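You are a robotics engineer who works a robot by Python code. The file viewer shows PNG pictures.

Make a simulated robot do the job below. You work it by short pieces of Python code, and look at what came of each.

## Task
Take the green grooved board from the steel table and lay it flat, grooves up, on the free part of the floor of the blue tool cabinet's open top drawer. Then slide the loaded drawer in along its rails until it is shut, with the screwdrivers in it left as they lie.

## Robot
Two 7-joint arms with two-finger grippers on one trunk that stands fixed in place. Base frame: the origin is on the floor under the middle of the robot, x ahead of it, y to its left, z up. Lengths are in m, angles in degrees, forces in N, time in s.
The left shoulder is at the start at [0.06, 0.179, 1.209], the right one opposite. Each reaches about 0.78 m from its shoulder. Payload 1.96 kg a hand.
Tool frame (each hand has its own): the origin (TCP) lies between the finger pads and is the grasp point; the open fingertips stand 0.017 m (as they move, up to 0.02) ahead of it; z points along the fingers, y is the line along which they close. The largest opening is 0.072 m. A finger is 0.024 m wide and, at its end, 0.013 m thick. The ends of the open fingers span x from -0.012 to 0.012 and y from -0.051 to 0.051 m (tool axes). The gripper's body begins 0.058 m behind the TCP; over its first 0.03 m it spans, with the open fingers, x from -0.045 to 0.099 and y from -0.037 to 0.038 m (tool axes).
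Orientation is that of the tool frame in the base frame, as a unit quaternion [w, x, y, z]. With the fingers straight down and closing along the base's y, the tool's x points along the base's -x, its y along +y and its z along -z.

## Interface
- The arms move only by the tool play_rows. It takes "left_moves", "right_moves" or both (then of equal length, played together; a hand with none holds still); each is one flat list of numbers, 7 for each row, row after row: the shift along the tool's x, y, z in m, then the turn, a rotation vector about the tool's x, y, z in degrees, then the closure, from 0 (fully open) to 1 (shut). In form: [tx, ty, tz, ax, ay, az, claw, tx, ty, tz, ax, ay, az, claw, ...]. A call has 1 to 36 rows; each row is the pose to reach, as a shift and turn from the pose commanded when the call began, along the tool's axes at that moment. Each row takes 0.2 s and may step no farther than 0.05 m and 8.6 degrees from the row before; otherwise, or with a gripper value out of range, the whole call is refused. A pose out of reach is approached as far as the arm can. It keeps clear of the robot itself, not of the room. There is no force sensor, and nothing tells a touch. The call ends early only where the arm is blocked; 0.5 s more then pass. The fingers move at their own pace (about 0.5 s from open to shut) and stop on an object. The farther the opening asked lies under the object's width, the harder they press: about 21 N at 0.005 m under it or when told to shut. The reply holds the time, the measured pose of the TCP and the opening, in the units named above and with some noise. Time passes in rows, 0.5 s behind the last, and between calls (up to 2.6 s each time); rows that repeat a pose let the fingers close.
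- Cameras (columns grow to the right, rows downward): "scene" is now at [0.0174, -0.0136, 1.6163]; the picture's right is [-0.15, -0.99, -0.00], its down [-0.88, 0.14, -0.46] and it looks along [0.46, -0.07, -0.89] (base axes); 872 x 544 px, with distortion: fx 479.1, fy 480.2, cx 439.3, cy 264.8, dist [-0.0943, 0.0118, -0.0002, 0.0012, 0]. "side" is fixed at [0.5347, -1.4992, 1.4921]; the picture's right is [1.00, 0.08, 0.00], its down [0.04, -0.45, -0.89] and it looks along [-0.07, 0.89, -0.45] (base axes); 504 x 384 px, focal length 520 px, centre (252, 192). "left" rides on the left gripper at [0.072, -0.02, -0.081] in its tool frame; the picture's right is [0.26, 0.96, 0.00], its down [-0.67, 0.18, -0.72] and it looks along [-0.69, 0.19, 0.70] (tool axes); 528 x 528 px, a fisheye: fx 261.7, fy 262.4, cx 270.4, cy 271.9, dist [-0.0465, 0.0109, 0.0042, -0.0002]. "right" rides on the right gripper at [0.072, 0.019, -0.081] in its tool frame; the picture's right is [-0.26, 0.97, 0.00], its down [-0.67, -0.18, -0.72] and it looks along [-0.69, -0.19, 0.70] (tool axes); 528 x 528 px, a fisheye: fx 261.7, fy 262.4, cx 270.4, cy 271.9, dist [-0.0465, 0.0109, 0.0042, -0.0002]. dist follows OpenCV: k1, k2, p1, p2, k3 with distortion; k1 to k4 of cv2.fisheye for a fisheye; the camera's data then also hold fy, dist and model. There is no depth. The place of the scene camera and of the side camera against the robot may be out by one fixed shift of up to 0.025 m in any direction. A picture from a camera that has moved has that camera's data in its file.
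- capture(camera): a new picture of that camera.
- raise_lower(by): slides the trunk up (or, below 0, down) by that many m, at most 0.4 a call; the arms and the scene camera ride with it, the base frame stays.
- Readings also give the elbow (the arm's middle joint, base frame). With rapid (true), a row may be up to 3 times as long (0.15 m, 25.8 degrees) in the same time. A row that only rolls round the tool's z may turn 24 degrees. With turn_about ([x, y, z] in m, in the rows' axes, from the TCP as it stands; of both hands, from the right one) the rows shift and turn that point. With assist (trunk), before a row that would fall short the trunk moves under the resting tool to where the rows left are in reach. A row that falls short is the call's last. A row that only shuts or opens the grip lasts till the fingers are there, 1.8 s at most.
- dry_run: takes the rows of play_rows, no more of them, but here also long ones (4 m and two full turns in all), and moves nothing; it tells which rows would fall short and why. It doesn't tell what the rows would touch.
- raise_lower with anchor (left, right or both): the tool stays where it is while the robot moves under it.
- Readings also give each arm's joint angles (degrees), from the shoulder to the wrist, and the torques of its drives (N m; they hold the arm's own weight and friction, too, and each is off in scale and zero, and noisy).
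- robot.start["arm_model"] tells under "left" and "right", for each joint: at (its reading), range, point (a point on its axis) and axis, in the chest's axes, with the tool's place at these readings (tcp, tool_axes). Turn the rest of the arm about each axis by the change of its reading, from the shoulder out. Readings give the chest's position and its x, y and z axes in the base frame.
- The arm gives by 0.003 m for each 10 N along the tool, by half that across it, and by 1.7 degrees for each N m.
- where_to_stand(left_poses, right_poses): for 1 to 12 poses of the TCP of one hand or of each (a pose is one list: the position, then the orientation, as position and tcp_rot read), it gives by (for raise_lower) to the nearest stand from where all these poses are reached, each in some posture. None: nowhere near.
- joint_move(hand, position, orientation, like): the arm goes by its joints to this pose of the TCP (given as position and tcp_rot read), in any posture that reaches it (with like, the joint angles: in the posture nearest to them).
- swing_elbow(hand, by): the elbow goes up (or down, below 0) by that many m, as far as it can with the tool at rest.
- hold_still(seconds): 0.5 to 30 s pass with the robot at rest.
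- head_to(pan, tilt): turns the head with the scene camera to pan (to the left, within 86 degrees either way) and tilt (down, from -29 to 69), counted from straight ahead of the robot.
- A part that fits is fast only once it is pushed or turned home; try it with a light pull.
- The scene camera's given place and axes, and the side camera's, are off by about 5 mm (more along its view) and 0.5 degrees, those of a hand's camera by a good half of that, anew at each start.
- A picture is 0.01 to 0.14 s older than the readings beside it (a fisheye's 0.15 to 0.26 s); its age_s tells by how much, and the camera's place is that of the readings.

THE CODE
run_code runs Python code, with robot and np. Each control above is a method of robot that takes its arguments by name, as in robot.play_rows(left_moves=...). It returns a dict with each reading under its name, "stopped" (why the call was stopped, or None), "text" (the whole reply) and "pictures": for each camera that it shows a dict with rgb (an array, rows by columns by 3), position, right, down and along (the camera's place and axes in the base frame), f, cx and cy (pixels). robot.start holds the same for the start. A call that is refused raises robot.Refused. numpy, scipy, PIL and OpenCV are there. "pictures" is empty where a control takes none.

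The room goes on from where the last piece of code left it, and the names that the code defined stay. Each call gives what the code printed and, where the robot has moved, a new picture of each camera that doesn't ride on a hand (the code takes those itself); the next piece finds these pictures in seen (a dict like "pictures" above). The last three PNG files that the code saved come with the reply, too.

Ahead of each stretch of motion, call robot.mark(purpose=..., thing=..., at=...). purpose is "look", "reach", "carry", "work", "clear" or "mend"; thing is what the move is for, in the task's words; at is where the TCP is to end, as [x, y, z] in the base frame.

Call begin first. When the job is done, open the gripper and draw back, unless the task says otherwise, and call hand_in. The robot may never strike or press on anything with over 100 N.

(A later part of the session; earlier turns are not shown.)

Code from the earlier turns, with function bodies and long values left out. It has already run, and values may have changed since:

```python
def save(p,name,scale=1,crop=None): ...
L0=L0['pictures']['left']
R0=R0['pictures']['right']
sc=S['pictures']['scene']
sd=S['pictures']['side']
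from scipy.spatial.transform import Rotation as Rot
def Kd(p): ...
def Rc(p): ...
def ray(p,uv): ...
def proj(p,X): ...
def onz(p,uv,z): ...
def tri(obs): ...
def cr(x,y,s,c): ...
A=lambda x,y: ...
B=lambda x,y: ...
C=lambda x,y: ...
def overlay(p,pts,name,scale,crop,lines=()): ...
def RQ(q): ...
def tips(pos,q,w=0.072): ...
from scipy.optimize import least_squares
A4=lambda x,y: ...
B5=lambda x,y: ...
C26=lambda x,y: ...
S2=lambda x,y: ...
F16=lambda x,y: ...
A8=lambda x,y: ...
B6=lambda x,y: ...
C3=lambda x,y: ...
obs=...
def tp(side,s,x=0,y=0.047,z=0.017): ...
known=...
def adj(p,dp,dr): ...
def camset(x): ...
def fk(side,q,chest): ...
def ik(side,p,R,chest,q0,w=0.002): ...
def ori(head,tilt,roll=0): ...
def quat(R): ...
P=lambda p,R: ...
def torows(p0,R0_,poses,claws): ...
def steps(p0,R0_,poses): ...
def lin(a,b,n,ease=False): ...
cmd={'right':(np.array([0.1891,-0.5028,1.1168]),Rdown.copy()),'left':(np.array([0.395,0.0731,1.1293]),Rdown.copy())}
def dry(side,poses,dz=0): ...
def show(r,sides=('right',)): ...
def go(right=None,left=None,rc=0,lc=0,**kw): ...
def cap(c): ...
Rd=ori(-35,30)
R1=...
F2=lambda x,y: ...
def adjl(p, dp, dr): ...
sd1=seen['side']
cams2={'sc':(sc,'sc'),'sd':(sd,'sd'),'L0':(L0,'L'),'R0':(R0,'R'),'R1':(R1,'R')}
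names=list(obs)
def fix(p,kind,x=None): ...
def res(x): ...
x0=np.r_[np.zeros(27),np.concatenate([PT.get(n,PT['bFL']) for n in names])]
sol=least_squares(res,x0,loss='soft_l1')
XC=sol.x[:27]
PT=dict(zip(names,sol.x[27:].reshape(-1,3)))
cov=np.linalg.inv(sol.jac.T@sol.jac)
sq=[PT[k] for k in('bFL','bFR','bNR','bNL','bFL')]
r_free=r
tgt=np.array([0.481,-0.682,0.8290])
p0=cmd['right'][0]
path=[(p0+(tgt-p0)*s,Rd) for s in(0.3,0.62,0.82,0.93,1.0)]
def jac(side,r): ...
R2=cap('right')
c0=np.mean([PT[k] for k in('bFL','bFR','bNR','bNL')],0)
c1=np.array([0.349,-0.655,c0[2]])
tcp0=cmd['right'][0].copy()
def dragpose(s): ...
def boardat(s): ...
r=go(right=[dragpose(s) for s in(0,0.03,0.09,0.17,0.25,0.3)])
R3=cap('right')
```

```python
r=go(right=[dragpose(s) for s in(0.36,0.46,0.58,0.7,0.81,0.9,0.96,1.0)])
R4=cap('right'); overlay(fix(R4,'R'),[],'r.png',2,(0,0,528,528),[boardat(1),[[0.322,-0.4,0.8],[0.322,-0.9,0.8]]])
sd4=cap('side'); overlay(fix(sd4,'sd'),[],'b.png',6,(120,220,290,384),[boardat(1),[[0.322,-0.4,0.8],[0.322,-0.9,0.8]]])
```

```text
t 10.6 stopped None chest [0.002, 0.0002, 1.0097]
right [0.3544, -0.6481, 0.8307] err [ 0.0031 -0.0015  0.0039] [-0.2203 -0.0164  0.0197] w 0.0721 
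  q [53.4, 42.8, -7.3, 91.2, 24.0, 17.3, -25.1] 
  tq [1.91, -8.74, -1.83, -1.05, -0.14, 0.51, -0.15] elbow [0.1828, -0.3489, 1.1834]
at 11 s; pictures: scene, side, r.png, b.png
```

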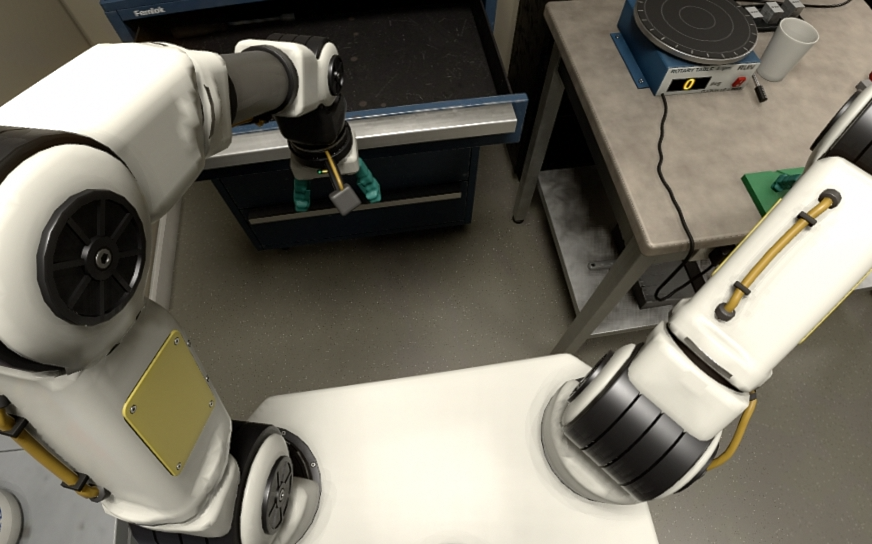

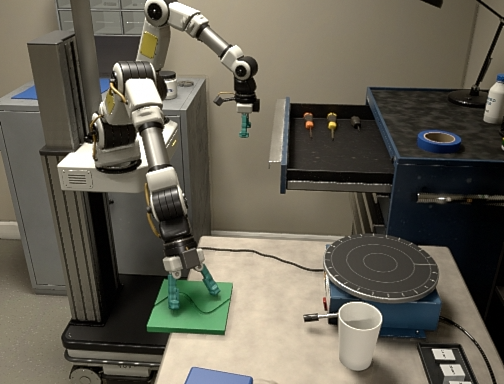

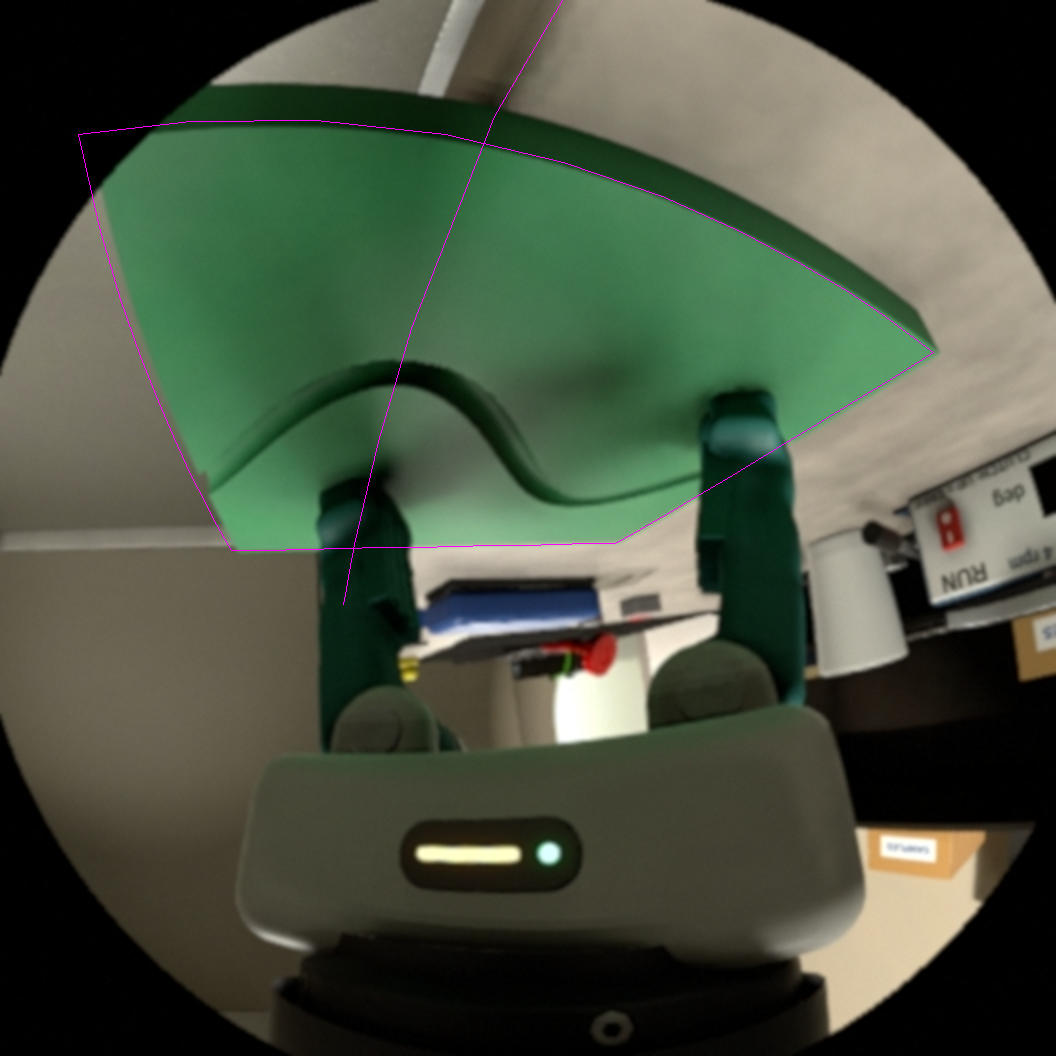

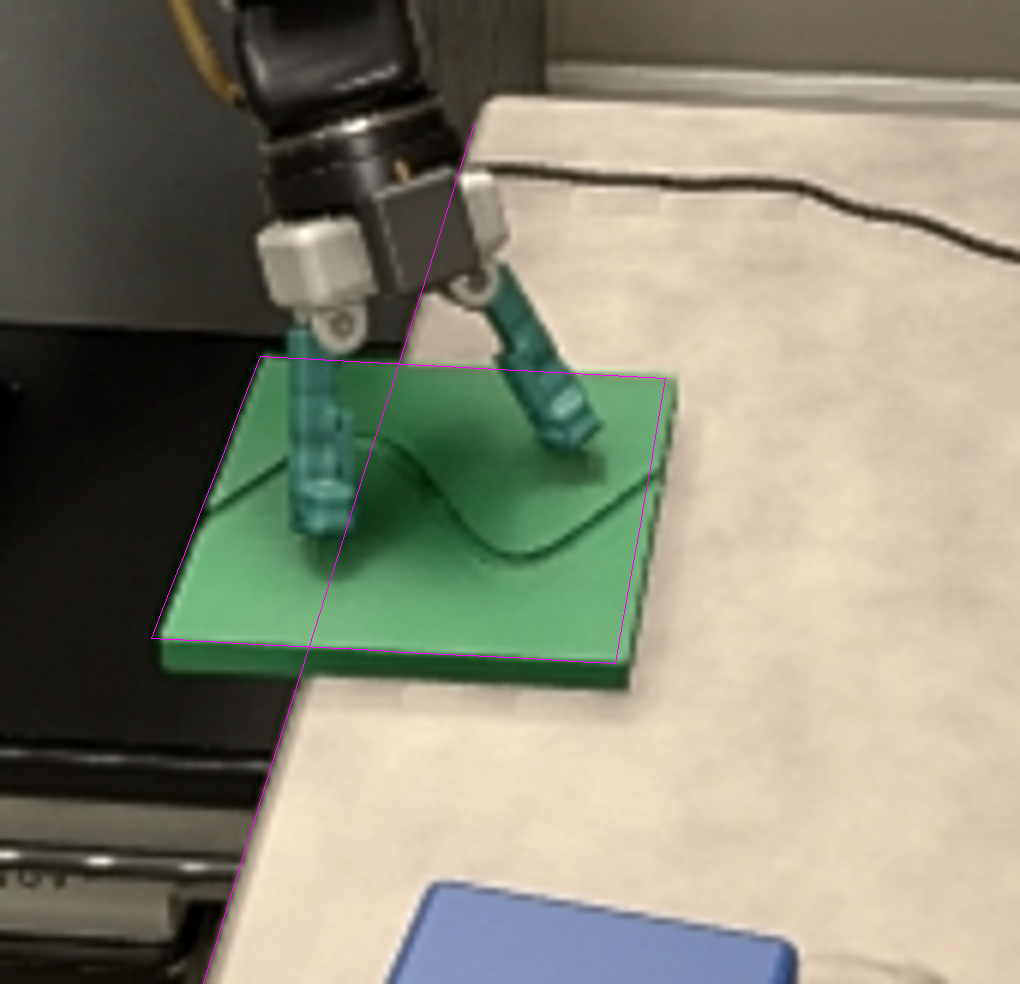

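```python
import itertools
from scipy.interpolate import CubicSpline, PchipInterpolator
from scipy.spatial.transform import RotationSpline
def boxpts(lo,hi,n=4): return np.array(list(itertools.product(*[np.linspace(a,b,n) for a,b in zip(lo,hi)])))
def gpts(side='right',op=1):
    o=[]
    for s in(1,-1):
        for z,yi,yo in[(0.017,0.036,0.049),(0.010,0.036,0.052),(-0.01,0.028,0.047),(-0.03,0.022,0.042),(-0.055,0.015,0.036)]:
            k=(1-op)*0.036*(z+0.055)/0.072
            for x in(-.012,.012):
                o+= [[x,s*(yi-k),z+(1-op)*0.003],[x,s*(yo-k),z+(1-op)*0.003]]
    o=list(o)+list(boxpts([-0.02,-0.038,-0.088],[0.02,0.038,-0.058]))+list(boxpts([-0.045,-0.025,-0.1],[-0.02,0.025,-0.058]))
    cy=0.019 if side=='right' else -0.019
    o+=list(boxpts([0.06,cy-0.02,-0.105],[0.1,cy+0.02,-0.065]))
    for z in np.linspace(-0.09,-0.24,8):
        rr=0.036 if z>-0.13 else 0.05
        o+=[[rr*np.cos(a),rr*np.sin(a),z] for a in np.linspace(0,2*np.pi,16,endpoint=False)]
    return np.array(o)
def bdist(Pn,lo,hi):
    lo=np.array(lo);hi=np.array(hi); d=np.maximum(lo-Pn,Pn-hi)
    return float(np.min(np.linalg.norm(np.maximum(d,0),axis=1)+np.minimum(d.max(1),0)))
boxes={'board':([0.2775,-0.731,0.8],[0.427,-0.58,0.812]),'table':([0.321,-1.5,0.68],[0.95,-0.37,0.8]),'blue':([0.38,-0.91,0.8],[0.5,-0.825,0.83])}
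G=gpts()
q0=np.array(r['right_joint angles']); ch=np.array(r['chest position'])
prep=np.array([0.225,-0.670,0.8055]); Rp=ori(0,90,-90)
q1,_,_=ik('right',prep,Rp,ch,[80,70,-10,70,-90,-85,-50]); print(q1)
for s in np.linspace(0,1,11):
    p,R,pts=fk('right',q0+(q1-q0)*s,ch)
    print(round(s,1),p,R[:,2],R[:,0],{k:round(bdist(G@R.T+p,*b),3) for k,b in boxes.items()})
print(np.degrees(Rot.from_matrix(cmd['right'][1].T@Rp).magnitude()))
```

```text
[ 89.0134  79.0788  -6.3226  62.6571 -86.3494 -94.952  -51.4551]
0.0 [ 0.3538 -0.6458  0.8326] [ 0.3006 -0.4058 -0.8631] [-0.5137  0.6936 -0.505 ] {'board': -0.0, 'table': 0.012, 'blue': 0.145}
0.1 [ 0.3263 -0.6997  0.8335] [ 0.2591 -0.5843 -0.7691] [-0.6231  0.5073 -0.5953] {'board': -0.005, 'table': 0.002, 'blue': 0.11}
0.2 [ 0.3056 -0.7439  0.8401] [ 0.264  -0.7208 -0.6409] [-0.7266  0.2883 -0.6236] {'board': -0.003, 'table': -0.0, 'blue': 0.096}
0.3 [ 0.2921 -0.7766  0.8487] [ 0.317  -0.8064 -0.4992] [-0.8031  0.0517 -0.5936] {'board': 0.01, 'table': 0.009, 'blue': 0.078}
0.4 [ 0.2848 -0.7964  0.8558] [ 0.4118 -0.8359 -0.3629] [-0.8354 -0.1872 -0.5168] {'board': 0.026, 'table': 0.018, 'blue': 0.073}
0.5 [ 0.2815 -0.803   0.8587] [ 0.5356 -0.8078 -0.2461] [-0.8127 -0.4139 -0.4101] {'board': 0.034, 'table': 0.019, 'blue': 0.076}
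0.6 [ 0.2795 -0.7966  0.8561] [ 0.6715 -0.7242 -0.1567] [-0.7319 -0.6153 -0.2926] {'board': 0.027, 'table': 0.019, 'blue': 0.084}
0.7 [ 0.2753 -0.7781  0.8479] [ 0.8011 -0.5908 -0.0954] [-0.5976 -0.7809 -0.1818] {'board': 0.021, 'table': 0.023, 'blue': 0.098}
0.8 [ 0.2662 -0.7493  0.8353] [ 0.9072 -0.4169 -0.0564] [-0.4205 -0.9026 -0.0916] {'board': 0.008, 'table': 0.035, 'blue': 0.121}
0.9 [ 0.2498 -0.7123  0.8203] [ 0.9762 -0.2149 -0.029 ] [-0.2157 -0.976  -0.0303] {'board': 0.018, 'table': 0.053, 'blue': 0.152}
1.0 [ 0.225  -0.67    0.8055] [ 1. -0. -0.] [-0. -1. -0.] {'board': 0.046, 'table': 0.079, 'blue': 0.199}
134.3768443287837
at 11 s; pictures: none, as the robot has not moved
```

```python
prep=np.array([0.238,-0.670,0.8055])
q1,_,_=ik('right',prep,Rp,ch,[80,70,-10,70,-90,-85,-50])
p0=cmd['right'][0]
vs=np.array([0,0.06,0.18,0.38,0.58,0.78,0.92,1.0])
vp=np.array([p0,p0+[-0.002,-0.004,0.027],[0.328,-0.678,0.878],[0.285,-0.718,0.885],[0.25,-0.725,0.866],[0.229,-0.705,0.830],[0.229,-0.683,0.810],prep])
sp=PchipInterpolator(vs,vp)
N=21; path=[]; qs=[]
tt=np.arange(1,N+1)/N
# gentle start and end
vel=np.minimum(1,np.minimum((np.arange(N)+0.8)/3,(N-np.arange(N)-0.2)/3)); ss=np.cumsum(vel)/vel.sum()
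for s in ss:
    qq=q0+(q1-q0)*s; p=sp(s)
    f=lambda a:np.r_[(fk('right',np.r_[a,qq[4:]],ch)[0]-p)*100,(a[2]-qq[2])*0.1]
    a=least_squares(f,qq[:4]).x; qq=np.r_[a,qq[4:]]; qs.append(qq)
    path.append((p,fk('right',qq,ch)[1]))
path[-1]=(prep,Rp)
path[0]=(p0+[0,0,0.012],cmd['right'][1]); 
for (p,R),qq in zip(path,qs): print(p,np.round(qq),{k:round(bdist(G@R.T+p,*b),3) for k,b in boxes.items()})
print(steps(*cmd['right'],path))
print(robot.dry_run(right_moves=torows(*cmd['right'],path+[(prep+[0.055,0,0],Rp)],0)))
```

```text
[ 0.3513 -0.6466  0.8388] [ 53.  42.  -7.  92.  22.  16. -25.] {'board': 0.006, 'table': 0.018, 'blue': 0.146}
[ 0.35   -0.6493  0.8492] [ 53.  40.  -7.  95.  19.  12. -26.] {'board': 0.012, 'table': 0.024, 'blue': 0.141}
[ 0.3451 -0.6568  0.8639] [ 53.  38.  -7.  97.  13.   7. -28.] {'board': 0.021, 'table': 0.033, 'blue': 0.138}
[ 0.3342 -0.6708  0.8749] [ 54.  37.  -7.  99.   7.   1. -29.] {'board': 0.027, 'table': 0.039, 'blue': 0.136}
[ 0.3231 -0.6835  0.8795] [ 56.  37.  -7. 100.   2.  -5. -30.] {'board': 0.028, 'table': 0.04, 'blue': 0.135}
[ 0.3114 -0.6966  0.8822] [ 58.  38.  -7. 101.  -4. -11. -32.] {'board': 0.027, 'table': 0.039, 'blue': 0.134}
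[ 0.2993 -0.7087  0.8841] [ 61.  39.  -7. 101. -10. -17. -33.] {'board': 0.026, 'table': 0.038, 'blue': 0.136}
[ 0.2878 -0.7169  0.885 ] [ 63.  40.  -7. 102. -16. -23. -35.] {'board': 0.025, 'table': 0.041, 'blue': 0.136}
[ 0.2774 -0.7202  0.8839] [ 66.  40.  -7. 103. -22. -29. -36.] {'board': 0.022, 'table': 0.046, 'blue': 0.139}
[ 0.2672 -0.7227  0.8794] [ 68.  42.  -7. 103. -28. -35. -38.] {'board': 0.016, 'table': 0.046, 'blue': 0.142}
[ 0.2579 -0.7244  0.8729] [ 71.  44.  -6. 102. -34. -41. -39.] {'board': 0.014, 'table': 0.047, 'blue': 0.147}
[ 0.2499 -0.725   0.8659] [ 74.  47.  -6. 101. -40. -47. -40.] {'board': 0.011, 'table': 0.05, 'blue': 0.153}
[ 0.2424 -0.7227  0.8576] [ 77.  50.  -6.  99. -46. -53. -42.] {'board': 0.01, 'table': 0.055, 'blue': 0.157}
[ 0.2352 -0.7171  0.8472] [ 80.  53.  -6.  98. -52. -59. -43.] {'board': 0.019, 'table': 0.063, 'blue': 0.163}
[ 0.2302 -0.71    0.8366] [ 82.  57.  -6.  95. -57. -65. -45.] {'board': 0.026, 'table': 0.069, 'blue': 0.17}
[ 0.229  -0.7029  0.8275] [ 84.  61.  -6.  91. -63. -71. -46.] {'board': 0.028, 'table': 0.071, 'blue': 0.172}
[ 0.229  -0.6947  0.8187] [ 86.  65.  -6.  85. -69. -77. -48.] {'board': 0.032, 'table': 0.072, 'blue': 0.175}
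[ 0.229  -0.6857  0.8115] [ 87.  70.  -6.  79. -75. -83. -49.] {'board': 0.037, 'table': 0.073, 'blue': 0.181}
[ 0.2312 -0.6776  0.8076] [ 88.  74.  -6.  72. -81. -89. -50.] {'board': 0.039, 'table': 0.072, 'blue': 0.186}
[ 0.2358 -0.6724  0.806 ] [ 88.  77.  -6.  66. -84. -92. -51.] {'board': 0.038, 'table': 0.068, 'blue': 0.189}
[ 0.238  -0.67    0.8055] [ 88.  79.  -6.  63. -86. -94. -51.] {'board': 0.037, 'table': 0.066, 'blue': 0.19}
(np.float64(0.020918169085306002), np.float64(9.0433509065888))
{'stopped': None, 'text': 'every row is in reach', 'every row is in reach': '', 'pictures': {}}
at 11 s; pictures: scene, side
```

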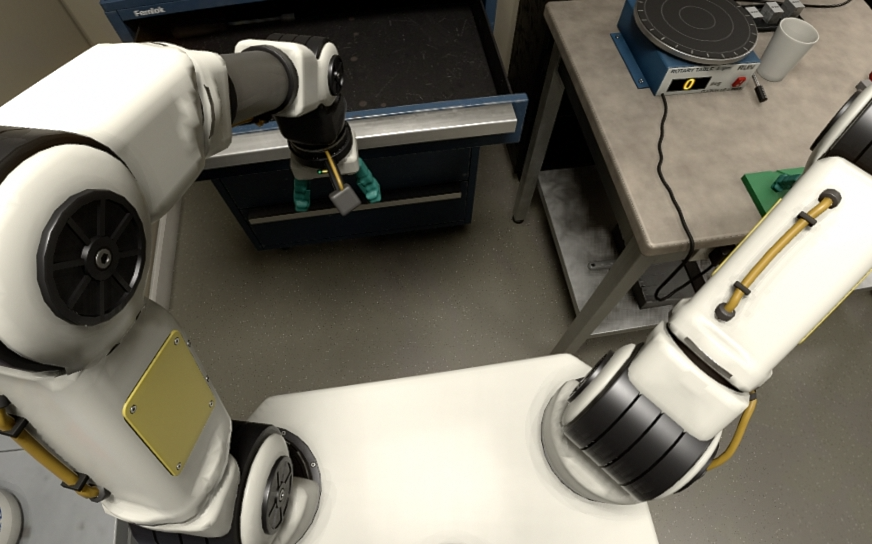

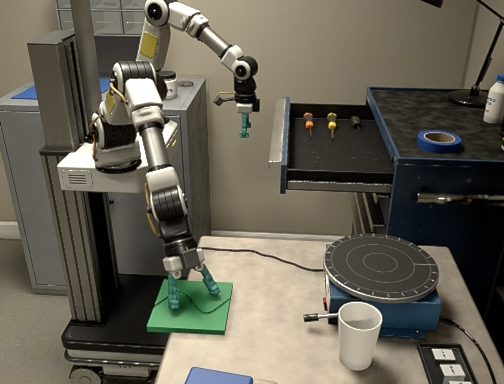

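```python
vp=np.array([p0,p0+[-0.002,-0.004,0.03],[0.328,-0.678,0.885],[0.283,-0.715,0.900],[0.243,-0.722,0.884],[0.224,-0.705,0.840],[0.227,-0.683,0.812],prep])
sp=PchipInterpolator(vs,vp)
N=23; path=[]; qs=[]
vel=np.minimum(1,np.minimum((np.arange(N)+0.8)/3,(N-np.arange(N)-0.2)/3)); ss=np.cumsum(vel)/vel.sum()
for s in ss:
    qq=q0+(q1-q0)*s; p=sp(s)
    f=lambda a:np.r_[(fk('right',np.r_[a,qq[4:]],ch)[0]-p)*100,(a[2]-qq[2])*0.1]
    a=least_squares(f,qq[:4]).x; qq=np.r_[a,qq[4:]]; qs.append(qq)
    path.append((p,fk('right',qq,ch)[1]))
path[-1]=(prep,Rp); path[0]=(p0+[0,0,0.012],cmd['right'][1])
cl=[round(bdist(G@R.T+p,*boxes['board']),3) for p,R in path]; print(cl)
st=steps(*cmd['right'],path); print(st); t=dry('right',path); print(t)
if st[1]<8.55 and 'every row' in t and min(cl[3:])>0.018:
    robot.mark(purpose='reach',thing='green grooved board (overhanging edge)',at=[0.293,-0.670,0.8055])
    r=go(right=path)
    R5=cap('right'); sd5=cap('side')
    bsq=[p+[0.003,-0.0005,0] for p in boardat(1)]
    overlay(fix(R5,'R'),tips(r['right_position'],r['right_tcp_rot']),'r.png',2,(0,0,528,528),[bsq,[[0.321,-0.5,0.8],[0.321,-0.8,0.8]]])
    overlay(fix(sd5,'sd'),[],'b.png',5,(40,220,270,384),[bsq,[[0.322,-0.4,0.8],[0.322,-0.9,0.8]]])
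```

```text
[0.006, 0.012, 0.024, 0.031, 0.035, 0.037, 0.039, 0.04, 0.039, 0.037, 0.033, 0.031, 0.031, 0.026, 0.024, 0.028, 0.032, 0.033, 0.035, 0.039, 0.039, 0.038, 0.037]
(np.float64(0.019582785345489934), np.float64(8.518490681854155))
every row is in reach
t 15.7 stopped None chest [0.0004, -0.0011, 1.0073]
right [0.2372, -0.6713, 0.8036] err [-0.0008 -0.0013 -0.0019] [-0.      0.1146 -0.1146] w 0.0721 
  q [89.4, 77.8, -3.2, 64.4, -88.0, -92.4, -52.4] 
  tq [0.54, -16.07, 0.41, -4.04, 0.76, -0.91, -0.14] elbow [0.0612, -0.4507, 1.0291]
at 16 s; pictures: scene, side, r.png, b.png
```

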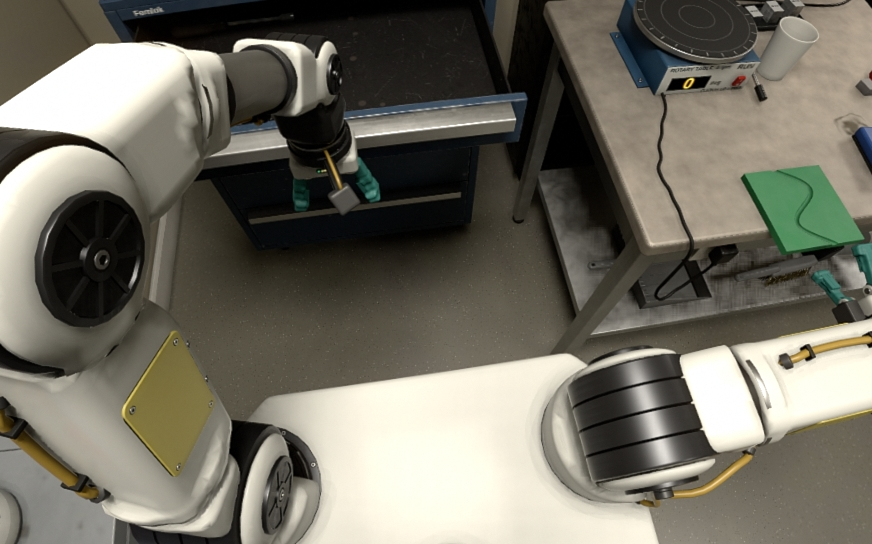

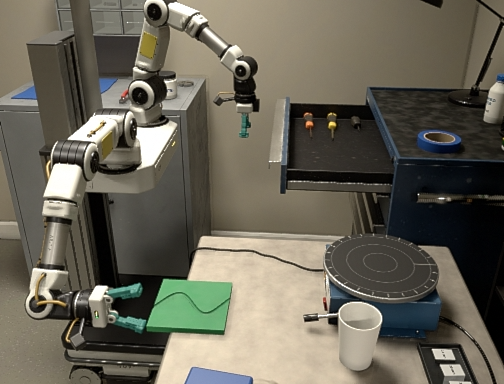

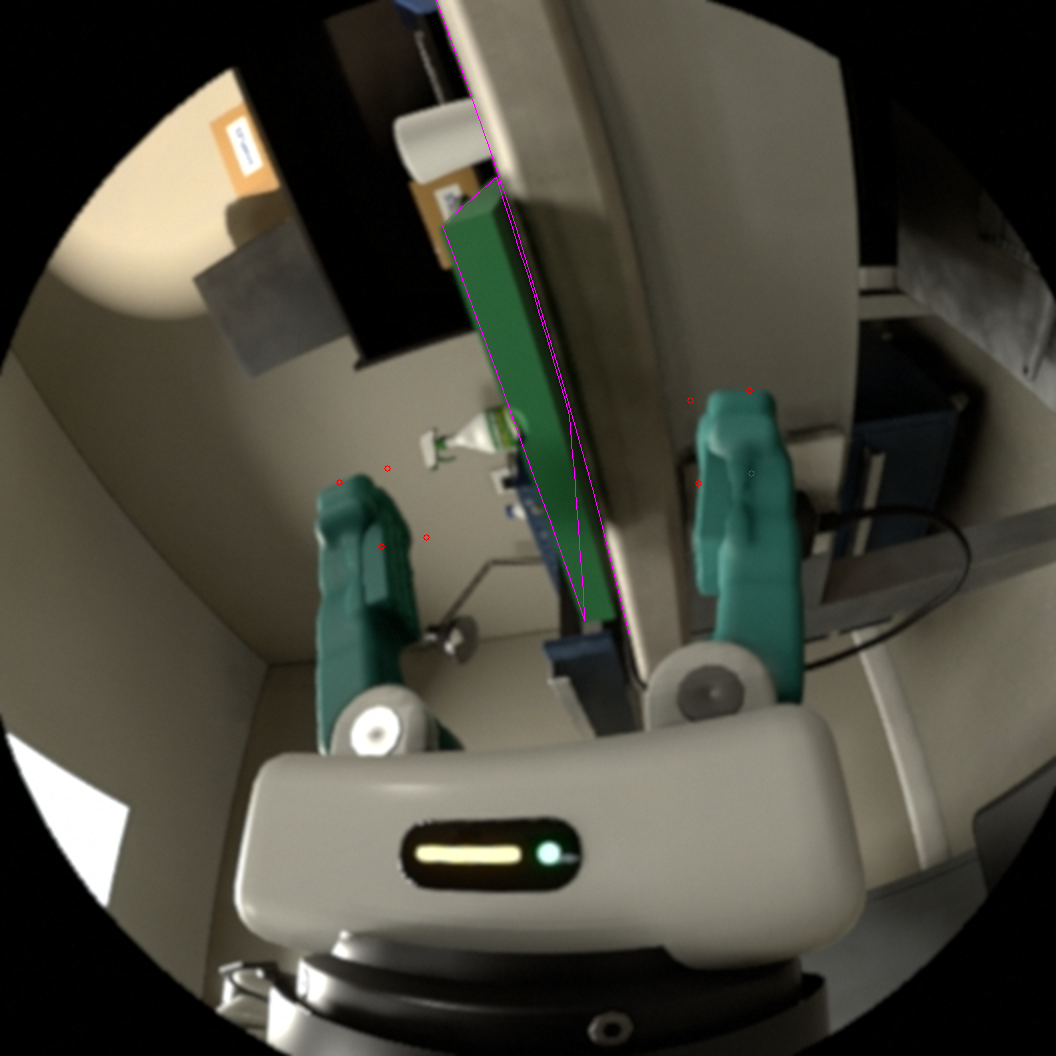

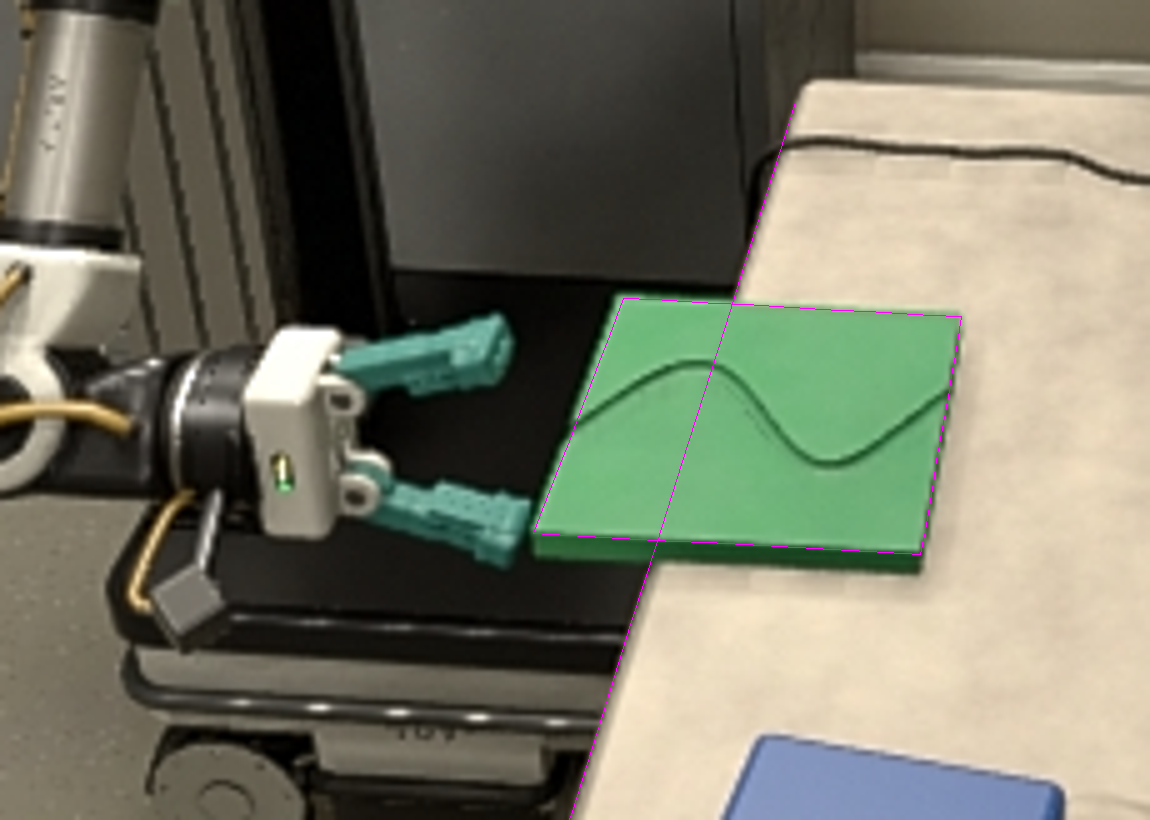

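```python
c5=fix(R5,'R')
def onx(p,uv,x):
    o,v=ray(p,uv); return o+v*(x-o[0])/v[0]
print([onx(c5,F2(*u),0.277) for u in[(444,228),(494,218),(585,622),(614,617)]])
cmd['right']=(cmd['right'][0]+[-0.0008,-0.0013,-0.0017],Rp)
r_free=r
gp=np.array([0.293,-0.666,0.8065])
p0=cmd['right'][0]
path=[(p0+(gp-p0)*s,Rp) for s in(0.15,0.42,0.7,0.9,1.0,1.0,1.0)]
r=go(right=path,rc=[0.05,0.15,0.25,0.35,0.45,1,1])
R6=cap('right'); sd6=cap('side')
save(R6,'r.png',2); save(sd6,'b.png',5,(40,220,270,384))
```

```text
[array([ 0.277 , -0.7296,  0.8112]), array([ 0.277 , -0.7283,  0.7997]), array([ 0.277 , -0.5799,  0.8113]), array([ 0.277 , -0.58  ,  0.7998])]
t 19.0 stopped None chest [0.0006, -0.0013, 1.0073]
right [0.2933, -0.6647, 0.8077] err [0.0003 0.0013 0.0012] [ 0.1146  0.1146 -0.    ] w 0.0126 
  q [85.2, 76.3, 0.7, 66.6, -86.5, -86.4, -53.0] 
  tq [0.42, -16.44, 1.09, -4.74, 0.8, -1.32, -0.1] elbow [0.0808, -0.447, 1.0398]
at 19 s; pictures: scene, side, r.png, b.png
```

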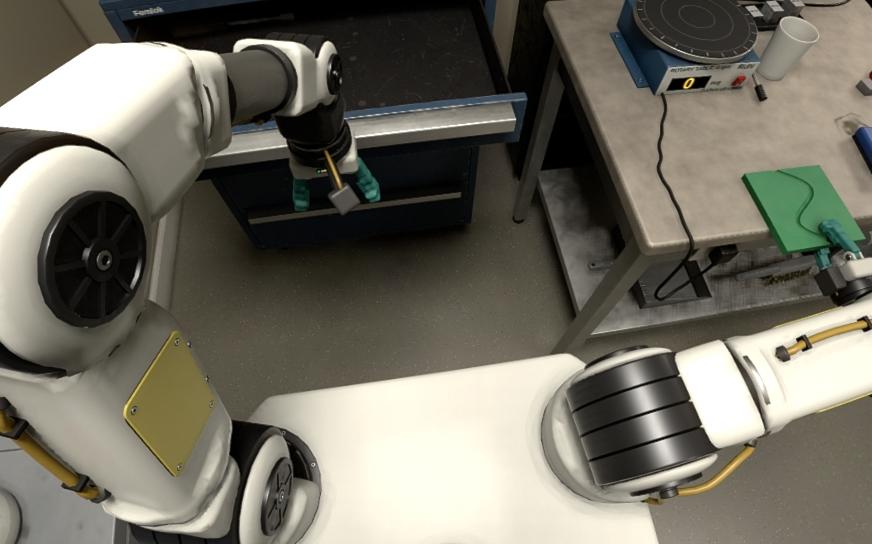

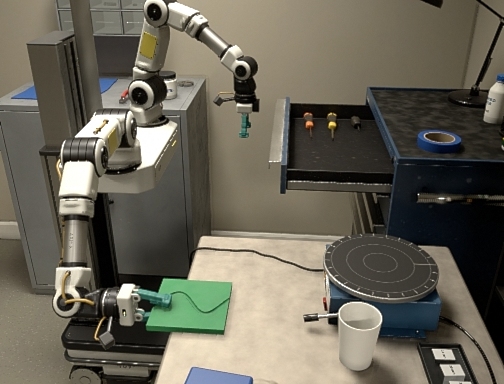

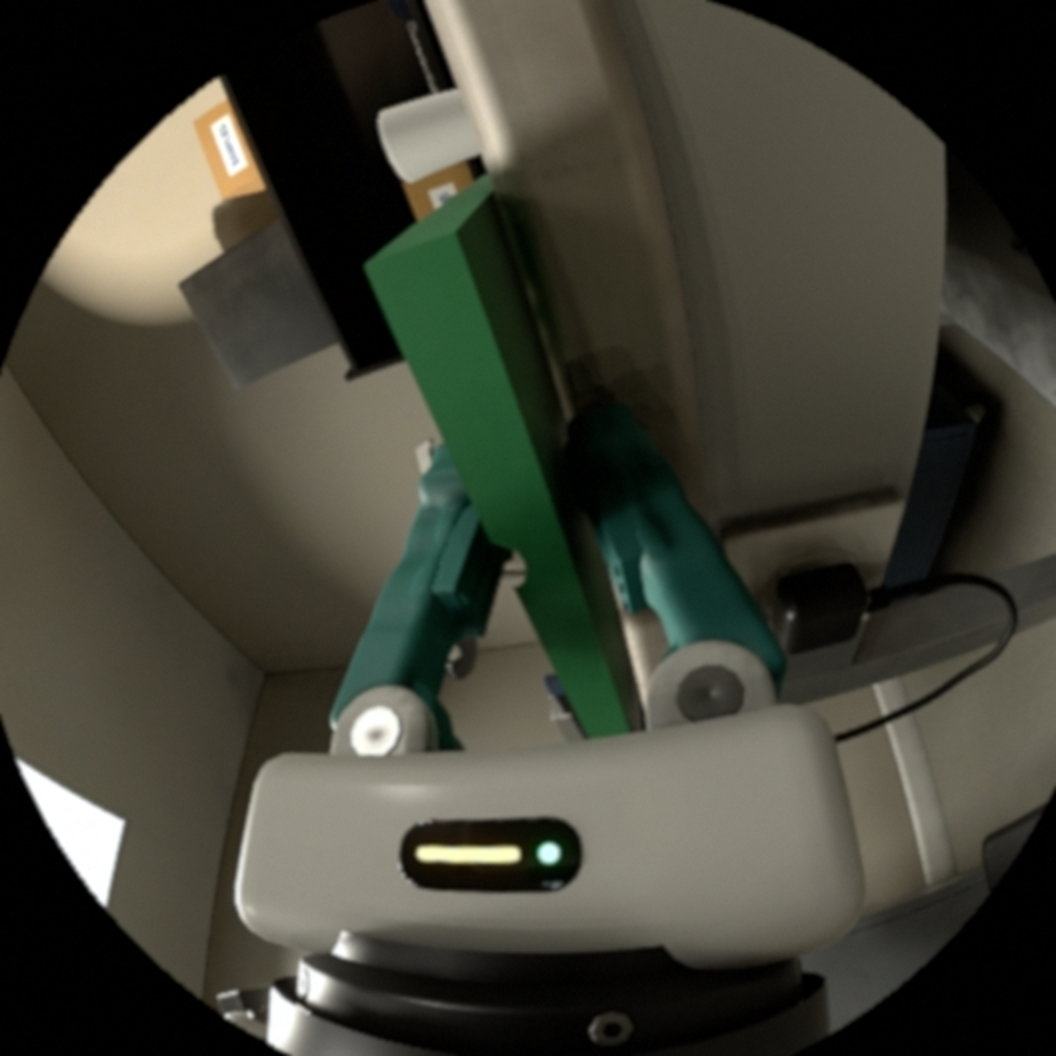

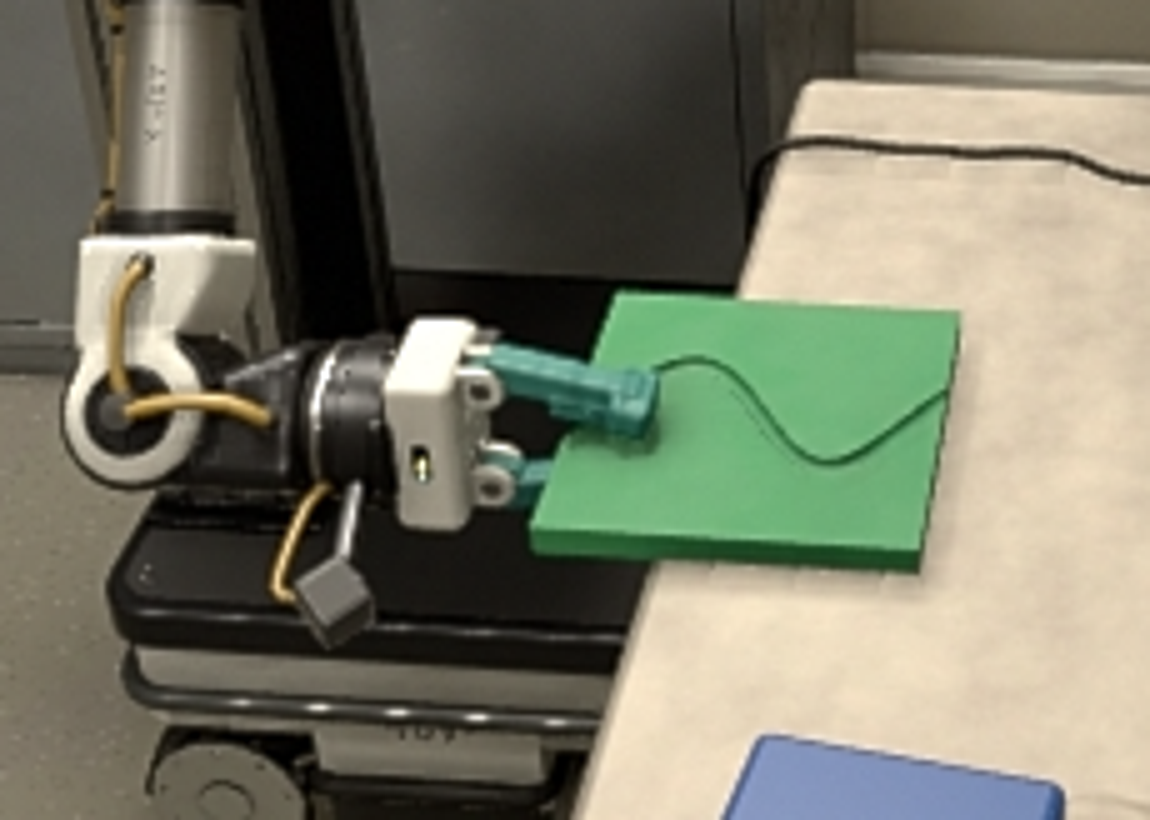

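```python
robot.mark(purpose='carry',thing='green grooved board',at=[0.685,-0.05,0.92])
p0=cmd['right'][0]
path=[(p0+np.array(d),Rp) for d in([0,0,0.006],[0,0.001,0.02],[0.001,0.004,0.04],[0.002,0.010,0.06],[0.003,0.016,0.072])]
r=go(right=path,rc=1)
R7=cap('right'); sd7=cap('side')
def held(r,droop=0,L0=-0.016,xo=-0.010):
    p=np.array(r['right_position']); R=RQ(r['right_tcp_rot']).as_matrix()
    Rl=Rot.from_euler('x',-droop,degrees=True).as_matrix(); piv=np.array([0,0,0.012])
    o=[]
    for y in(-0.006,0.006):
        o.append([p+R@(piv+Rl@(np.array([xo+a,y,L0+b])-piv)) for a,b in[(-.075,0),(.075,0),(.075,.15),(-.075,.15),(-.075,0)]])
    return o
overlay(fix(R7,'R'),[],'r.png',2,(0,0,528,528),held(r)); overlay(fix(sd7,'sd'),[],'b.png',5,(40,190,270,354),held(r))
```

```text
t 20.4 stopped None chest [0.0006, -0.0011, 1.0073]
right [0.2951, -0.6467, 0.8814] err [-0.0009  0.0033  0.0029] [ 0.1146  0.1146 -0.    ] w 0.0126 
  q [84.4, 60.6, 0.2, 81.8, -85.6, -86.3, -52.5] 
  tq [0.45, -15.24, 1.03, -4.93, 0.77, -1.31, -0.1] elbow [0.0863, -0.4295, 1.1108]
at 20 s; pictures: scene, side, r.png, b.png
```

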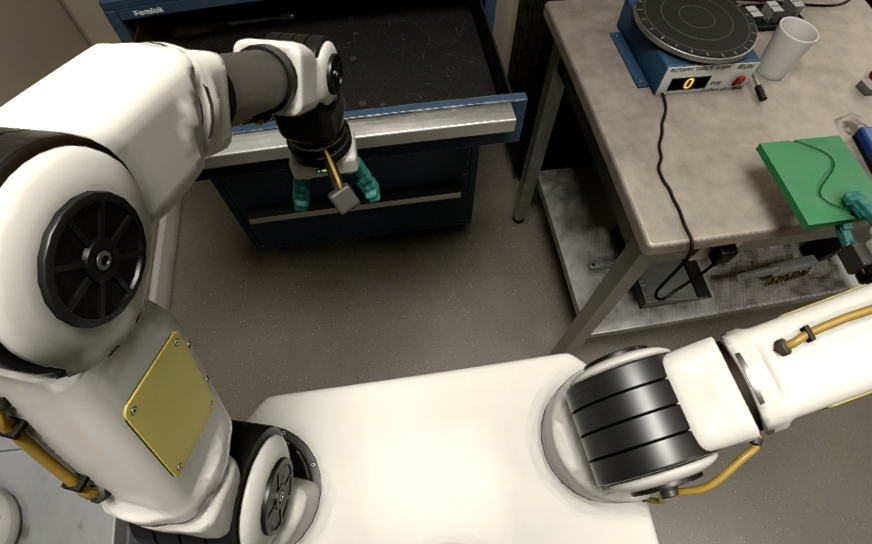

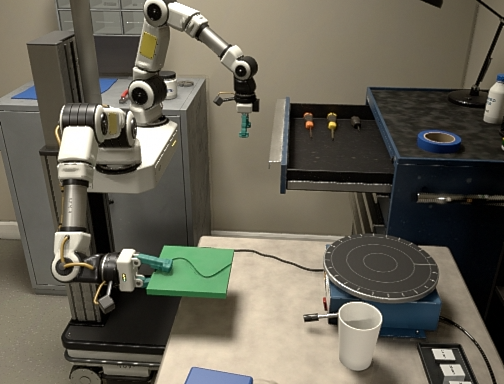

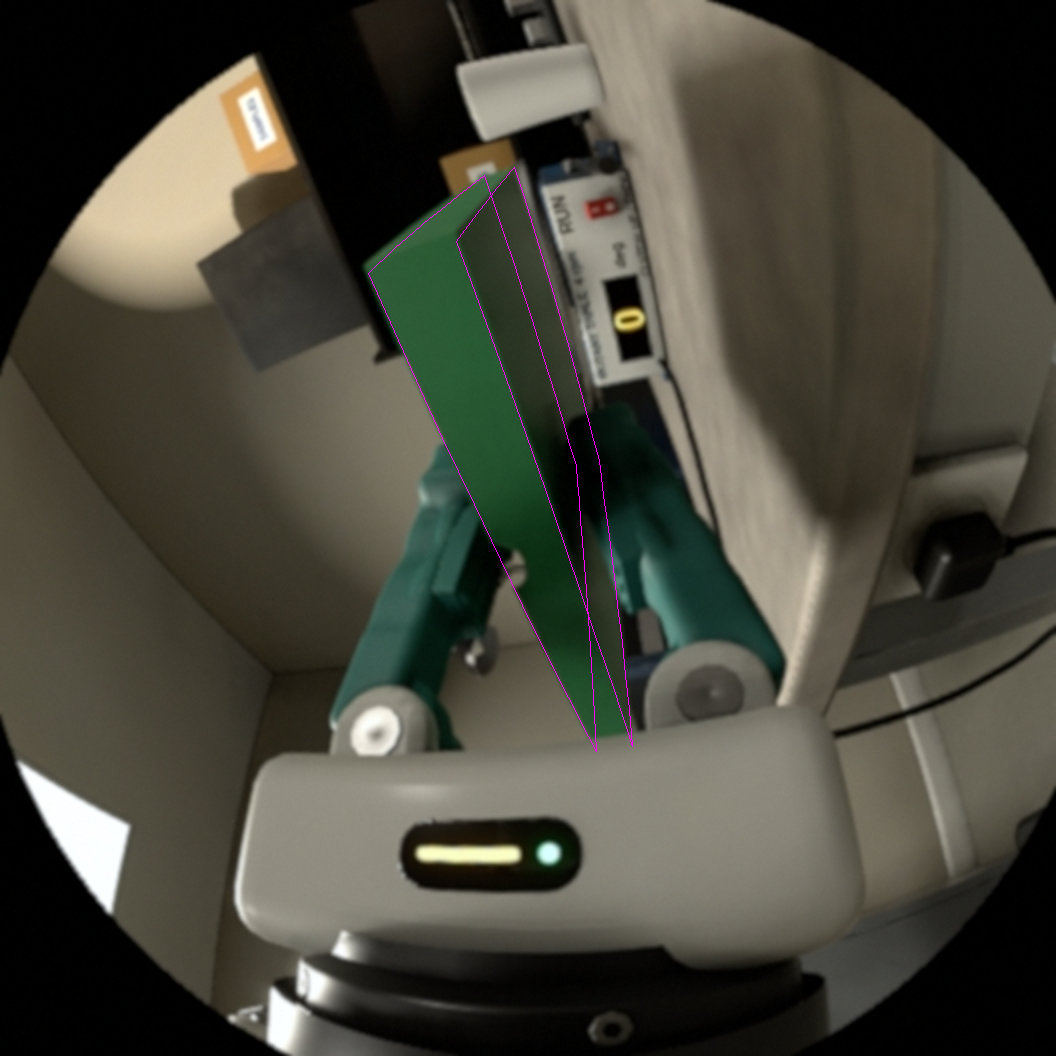

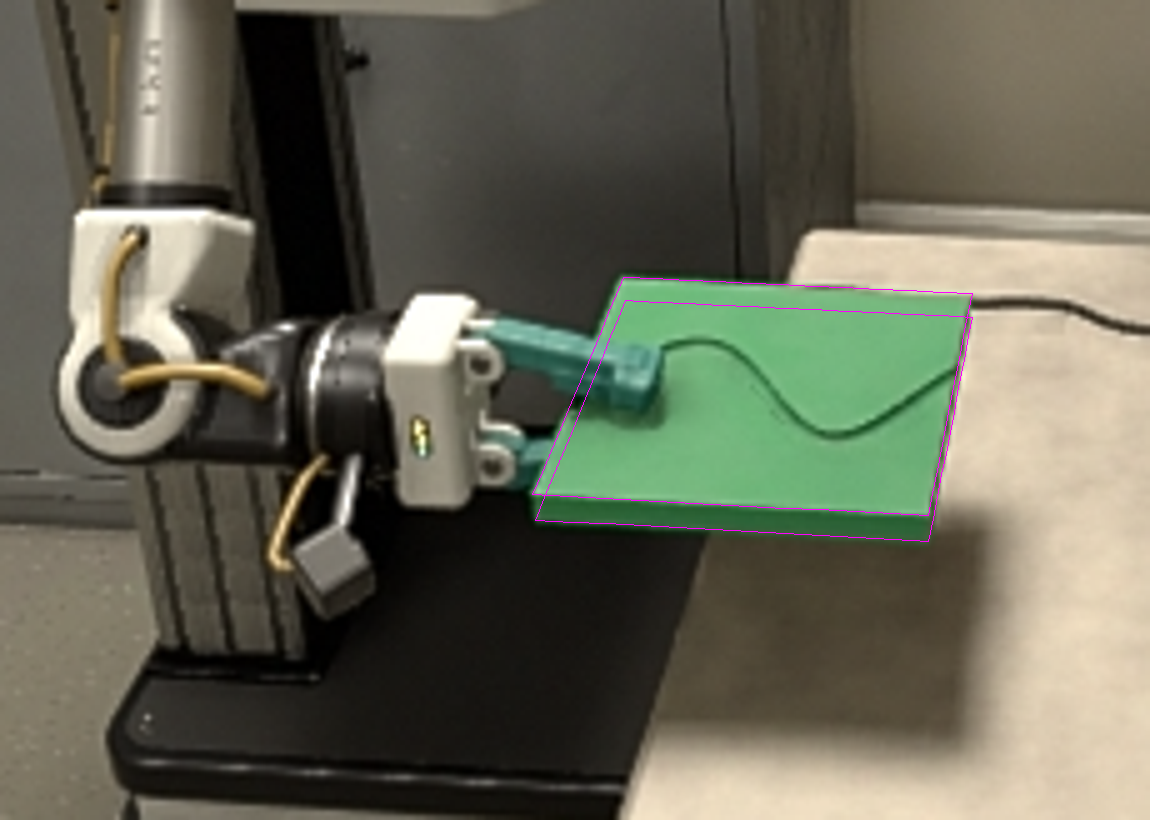

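```python
Rt=Rp; 
def intool(p,uv,xt):
    # camera data in tool frame from mount
    pos=np.array([0.072,0.019,-0.081]); 
    o,v=ray(p,uv); return o,v
p5=np.array([0.2372,-0.6713,0.8036])
def backtool(cam,ptcp,R,uv,xt):
    o,v=ray(cam,uv); o=R.T@(o-ptcp); v=R.T@v; return o+v*(xt-o[0])/v[0]
print('open lower'); 
for u in[(710,395),(699,425),(697,500),(700,590),(718,592),(770,393),(777,425),(793,465),(803,560),(803,690)]: print(u,backtool(c5,p5,Rp,F2(*u),0.011)[1:],backtool(c5,p5,Rp,F2(*u),0.008)[1:])
print('pivots',backtool(c5,p5,Rp,F2(711,692),0.012),backtool(c5,p5,Rp,F2(376,732),0.012))
c7=fix(R7,'R'); p7=np.array(r['right_position'])
print('closed lower')
for u in[(575,415),(625,405),(567,450),(590,520),(628,610),(645,603),(655,445),(700,520),(780,660)]: print(u,backtool(c7,p7,Rp,F2(*u),0.011)[1:])
save(R5,'a.png',6,(325,180,425,380)); save(R7,'b.png',6,(190,185,405,380))
csd=fix(sd,'sd')
def ony(p,uv,y):
    o,v=ray(p,uv); return o+v*(y-o[1])/v[1]
print('side wall near top',ony(csd,B5(190,496),-0.195),ony(csd,B5(718,517),-0.195),'far wall top',ony(csd,B5(205,168),0.41),'far wall foot',ony(csd,B5(205,243),0.41),ony(csd,B5(600,252),0.41))
print('handle lip bottom',ony(csd,B5(93,493),-0.182),ony(csd,B5(95,458),-0.182))
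csc=fix(sc,'sc'); print('floor right edge',onz(csc,A4(187,235),0.851),onz(csc,A4(272,595),0.851),'wall top',onz(csc,A4(198,185),0.906),onz(csc,A4(310,590),0.906),'lip',onx(csc,A4(316,721),0.4837),'opening top',onx(csc,A4(100,168),0.816),onx(csc,A4(238,157),0.816))
```

```text
open lower
(710, 395) [0.0413 0.0193] [0.0423 0.0241]
(699, 425) [0.0359 0.0085] [0.0367 0.0127]
(697, 500) [ 0.0302 -0.0137] [ 0.0308 -0.0105]
(700, 590) [ 0.0266 -0.033 ] [ 0.027  -0.0307]
(718, 592) [ 0.0292 -0.034 ] [ 0.0297 -0.0317]
(770, 393) [0.0548 0.0162] [0.0565 0.0209]
(777, 425) [0.0518 0.0039] [0.0534 0.0079]
(793, 465) [ 0.0503 -0.0092] [ 0.0518 -0.0057]
(803, 560) [ 0.0439 -0.0313] [ 0.0451 -0.0289]
(803, 690) [ 0.0373 -0.0525] [ 0.0381 -0.0511]
pivots [ 0.012   0.025  -0.0504] [ 0.012  -0.0229 -0.0506]
closed lower
(575, 415) [0.0101 0.0252]
(625, 405) [0.022  0.0249]
(567, 450) [0.0076 0.0118]
(590, 520) [ 0.0109 -0.011 ]
(628, 610) [ 0.0154 -0.0322]
(645, 603) [ 0.0181 -0.0315]
(655, 445) [0.026  0.0072]
(700, 520) [ 0.03   -0.0163]
(780, 660) [ 0.0357 -0.0458]
side wall near top [ 0.5356 -0.195   0.9095] [ 0.818 -0.195  0.908] far wall top [0.5364 0.41   0.9041] far wall foot [0.5385 0.41   0.8453] [0.835 0.41  0.847]
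handle lip bottom [ 0.4824 -0.182   0.9033] [ 0.4831 -0.182   0.9243]
floor right edge [ 0.8477 -0.1923  0.851 ] [ 0.5907 -0.1892  0.851 ] wall top [ 0.8253 -0.1912  0.906 ] [ 0.5502 -0.1938  0.906 ] lip [ 0.4837 -0.1835  0.8976] opening top [ 0.816  -0.1361  0.9317] [ 0.816  -0.2093  0.9304]
at 20 s; pictures: a.png, b.png
```

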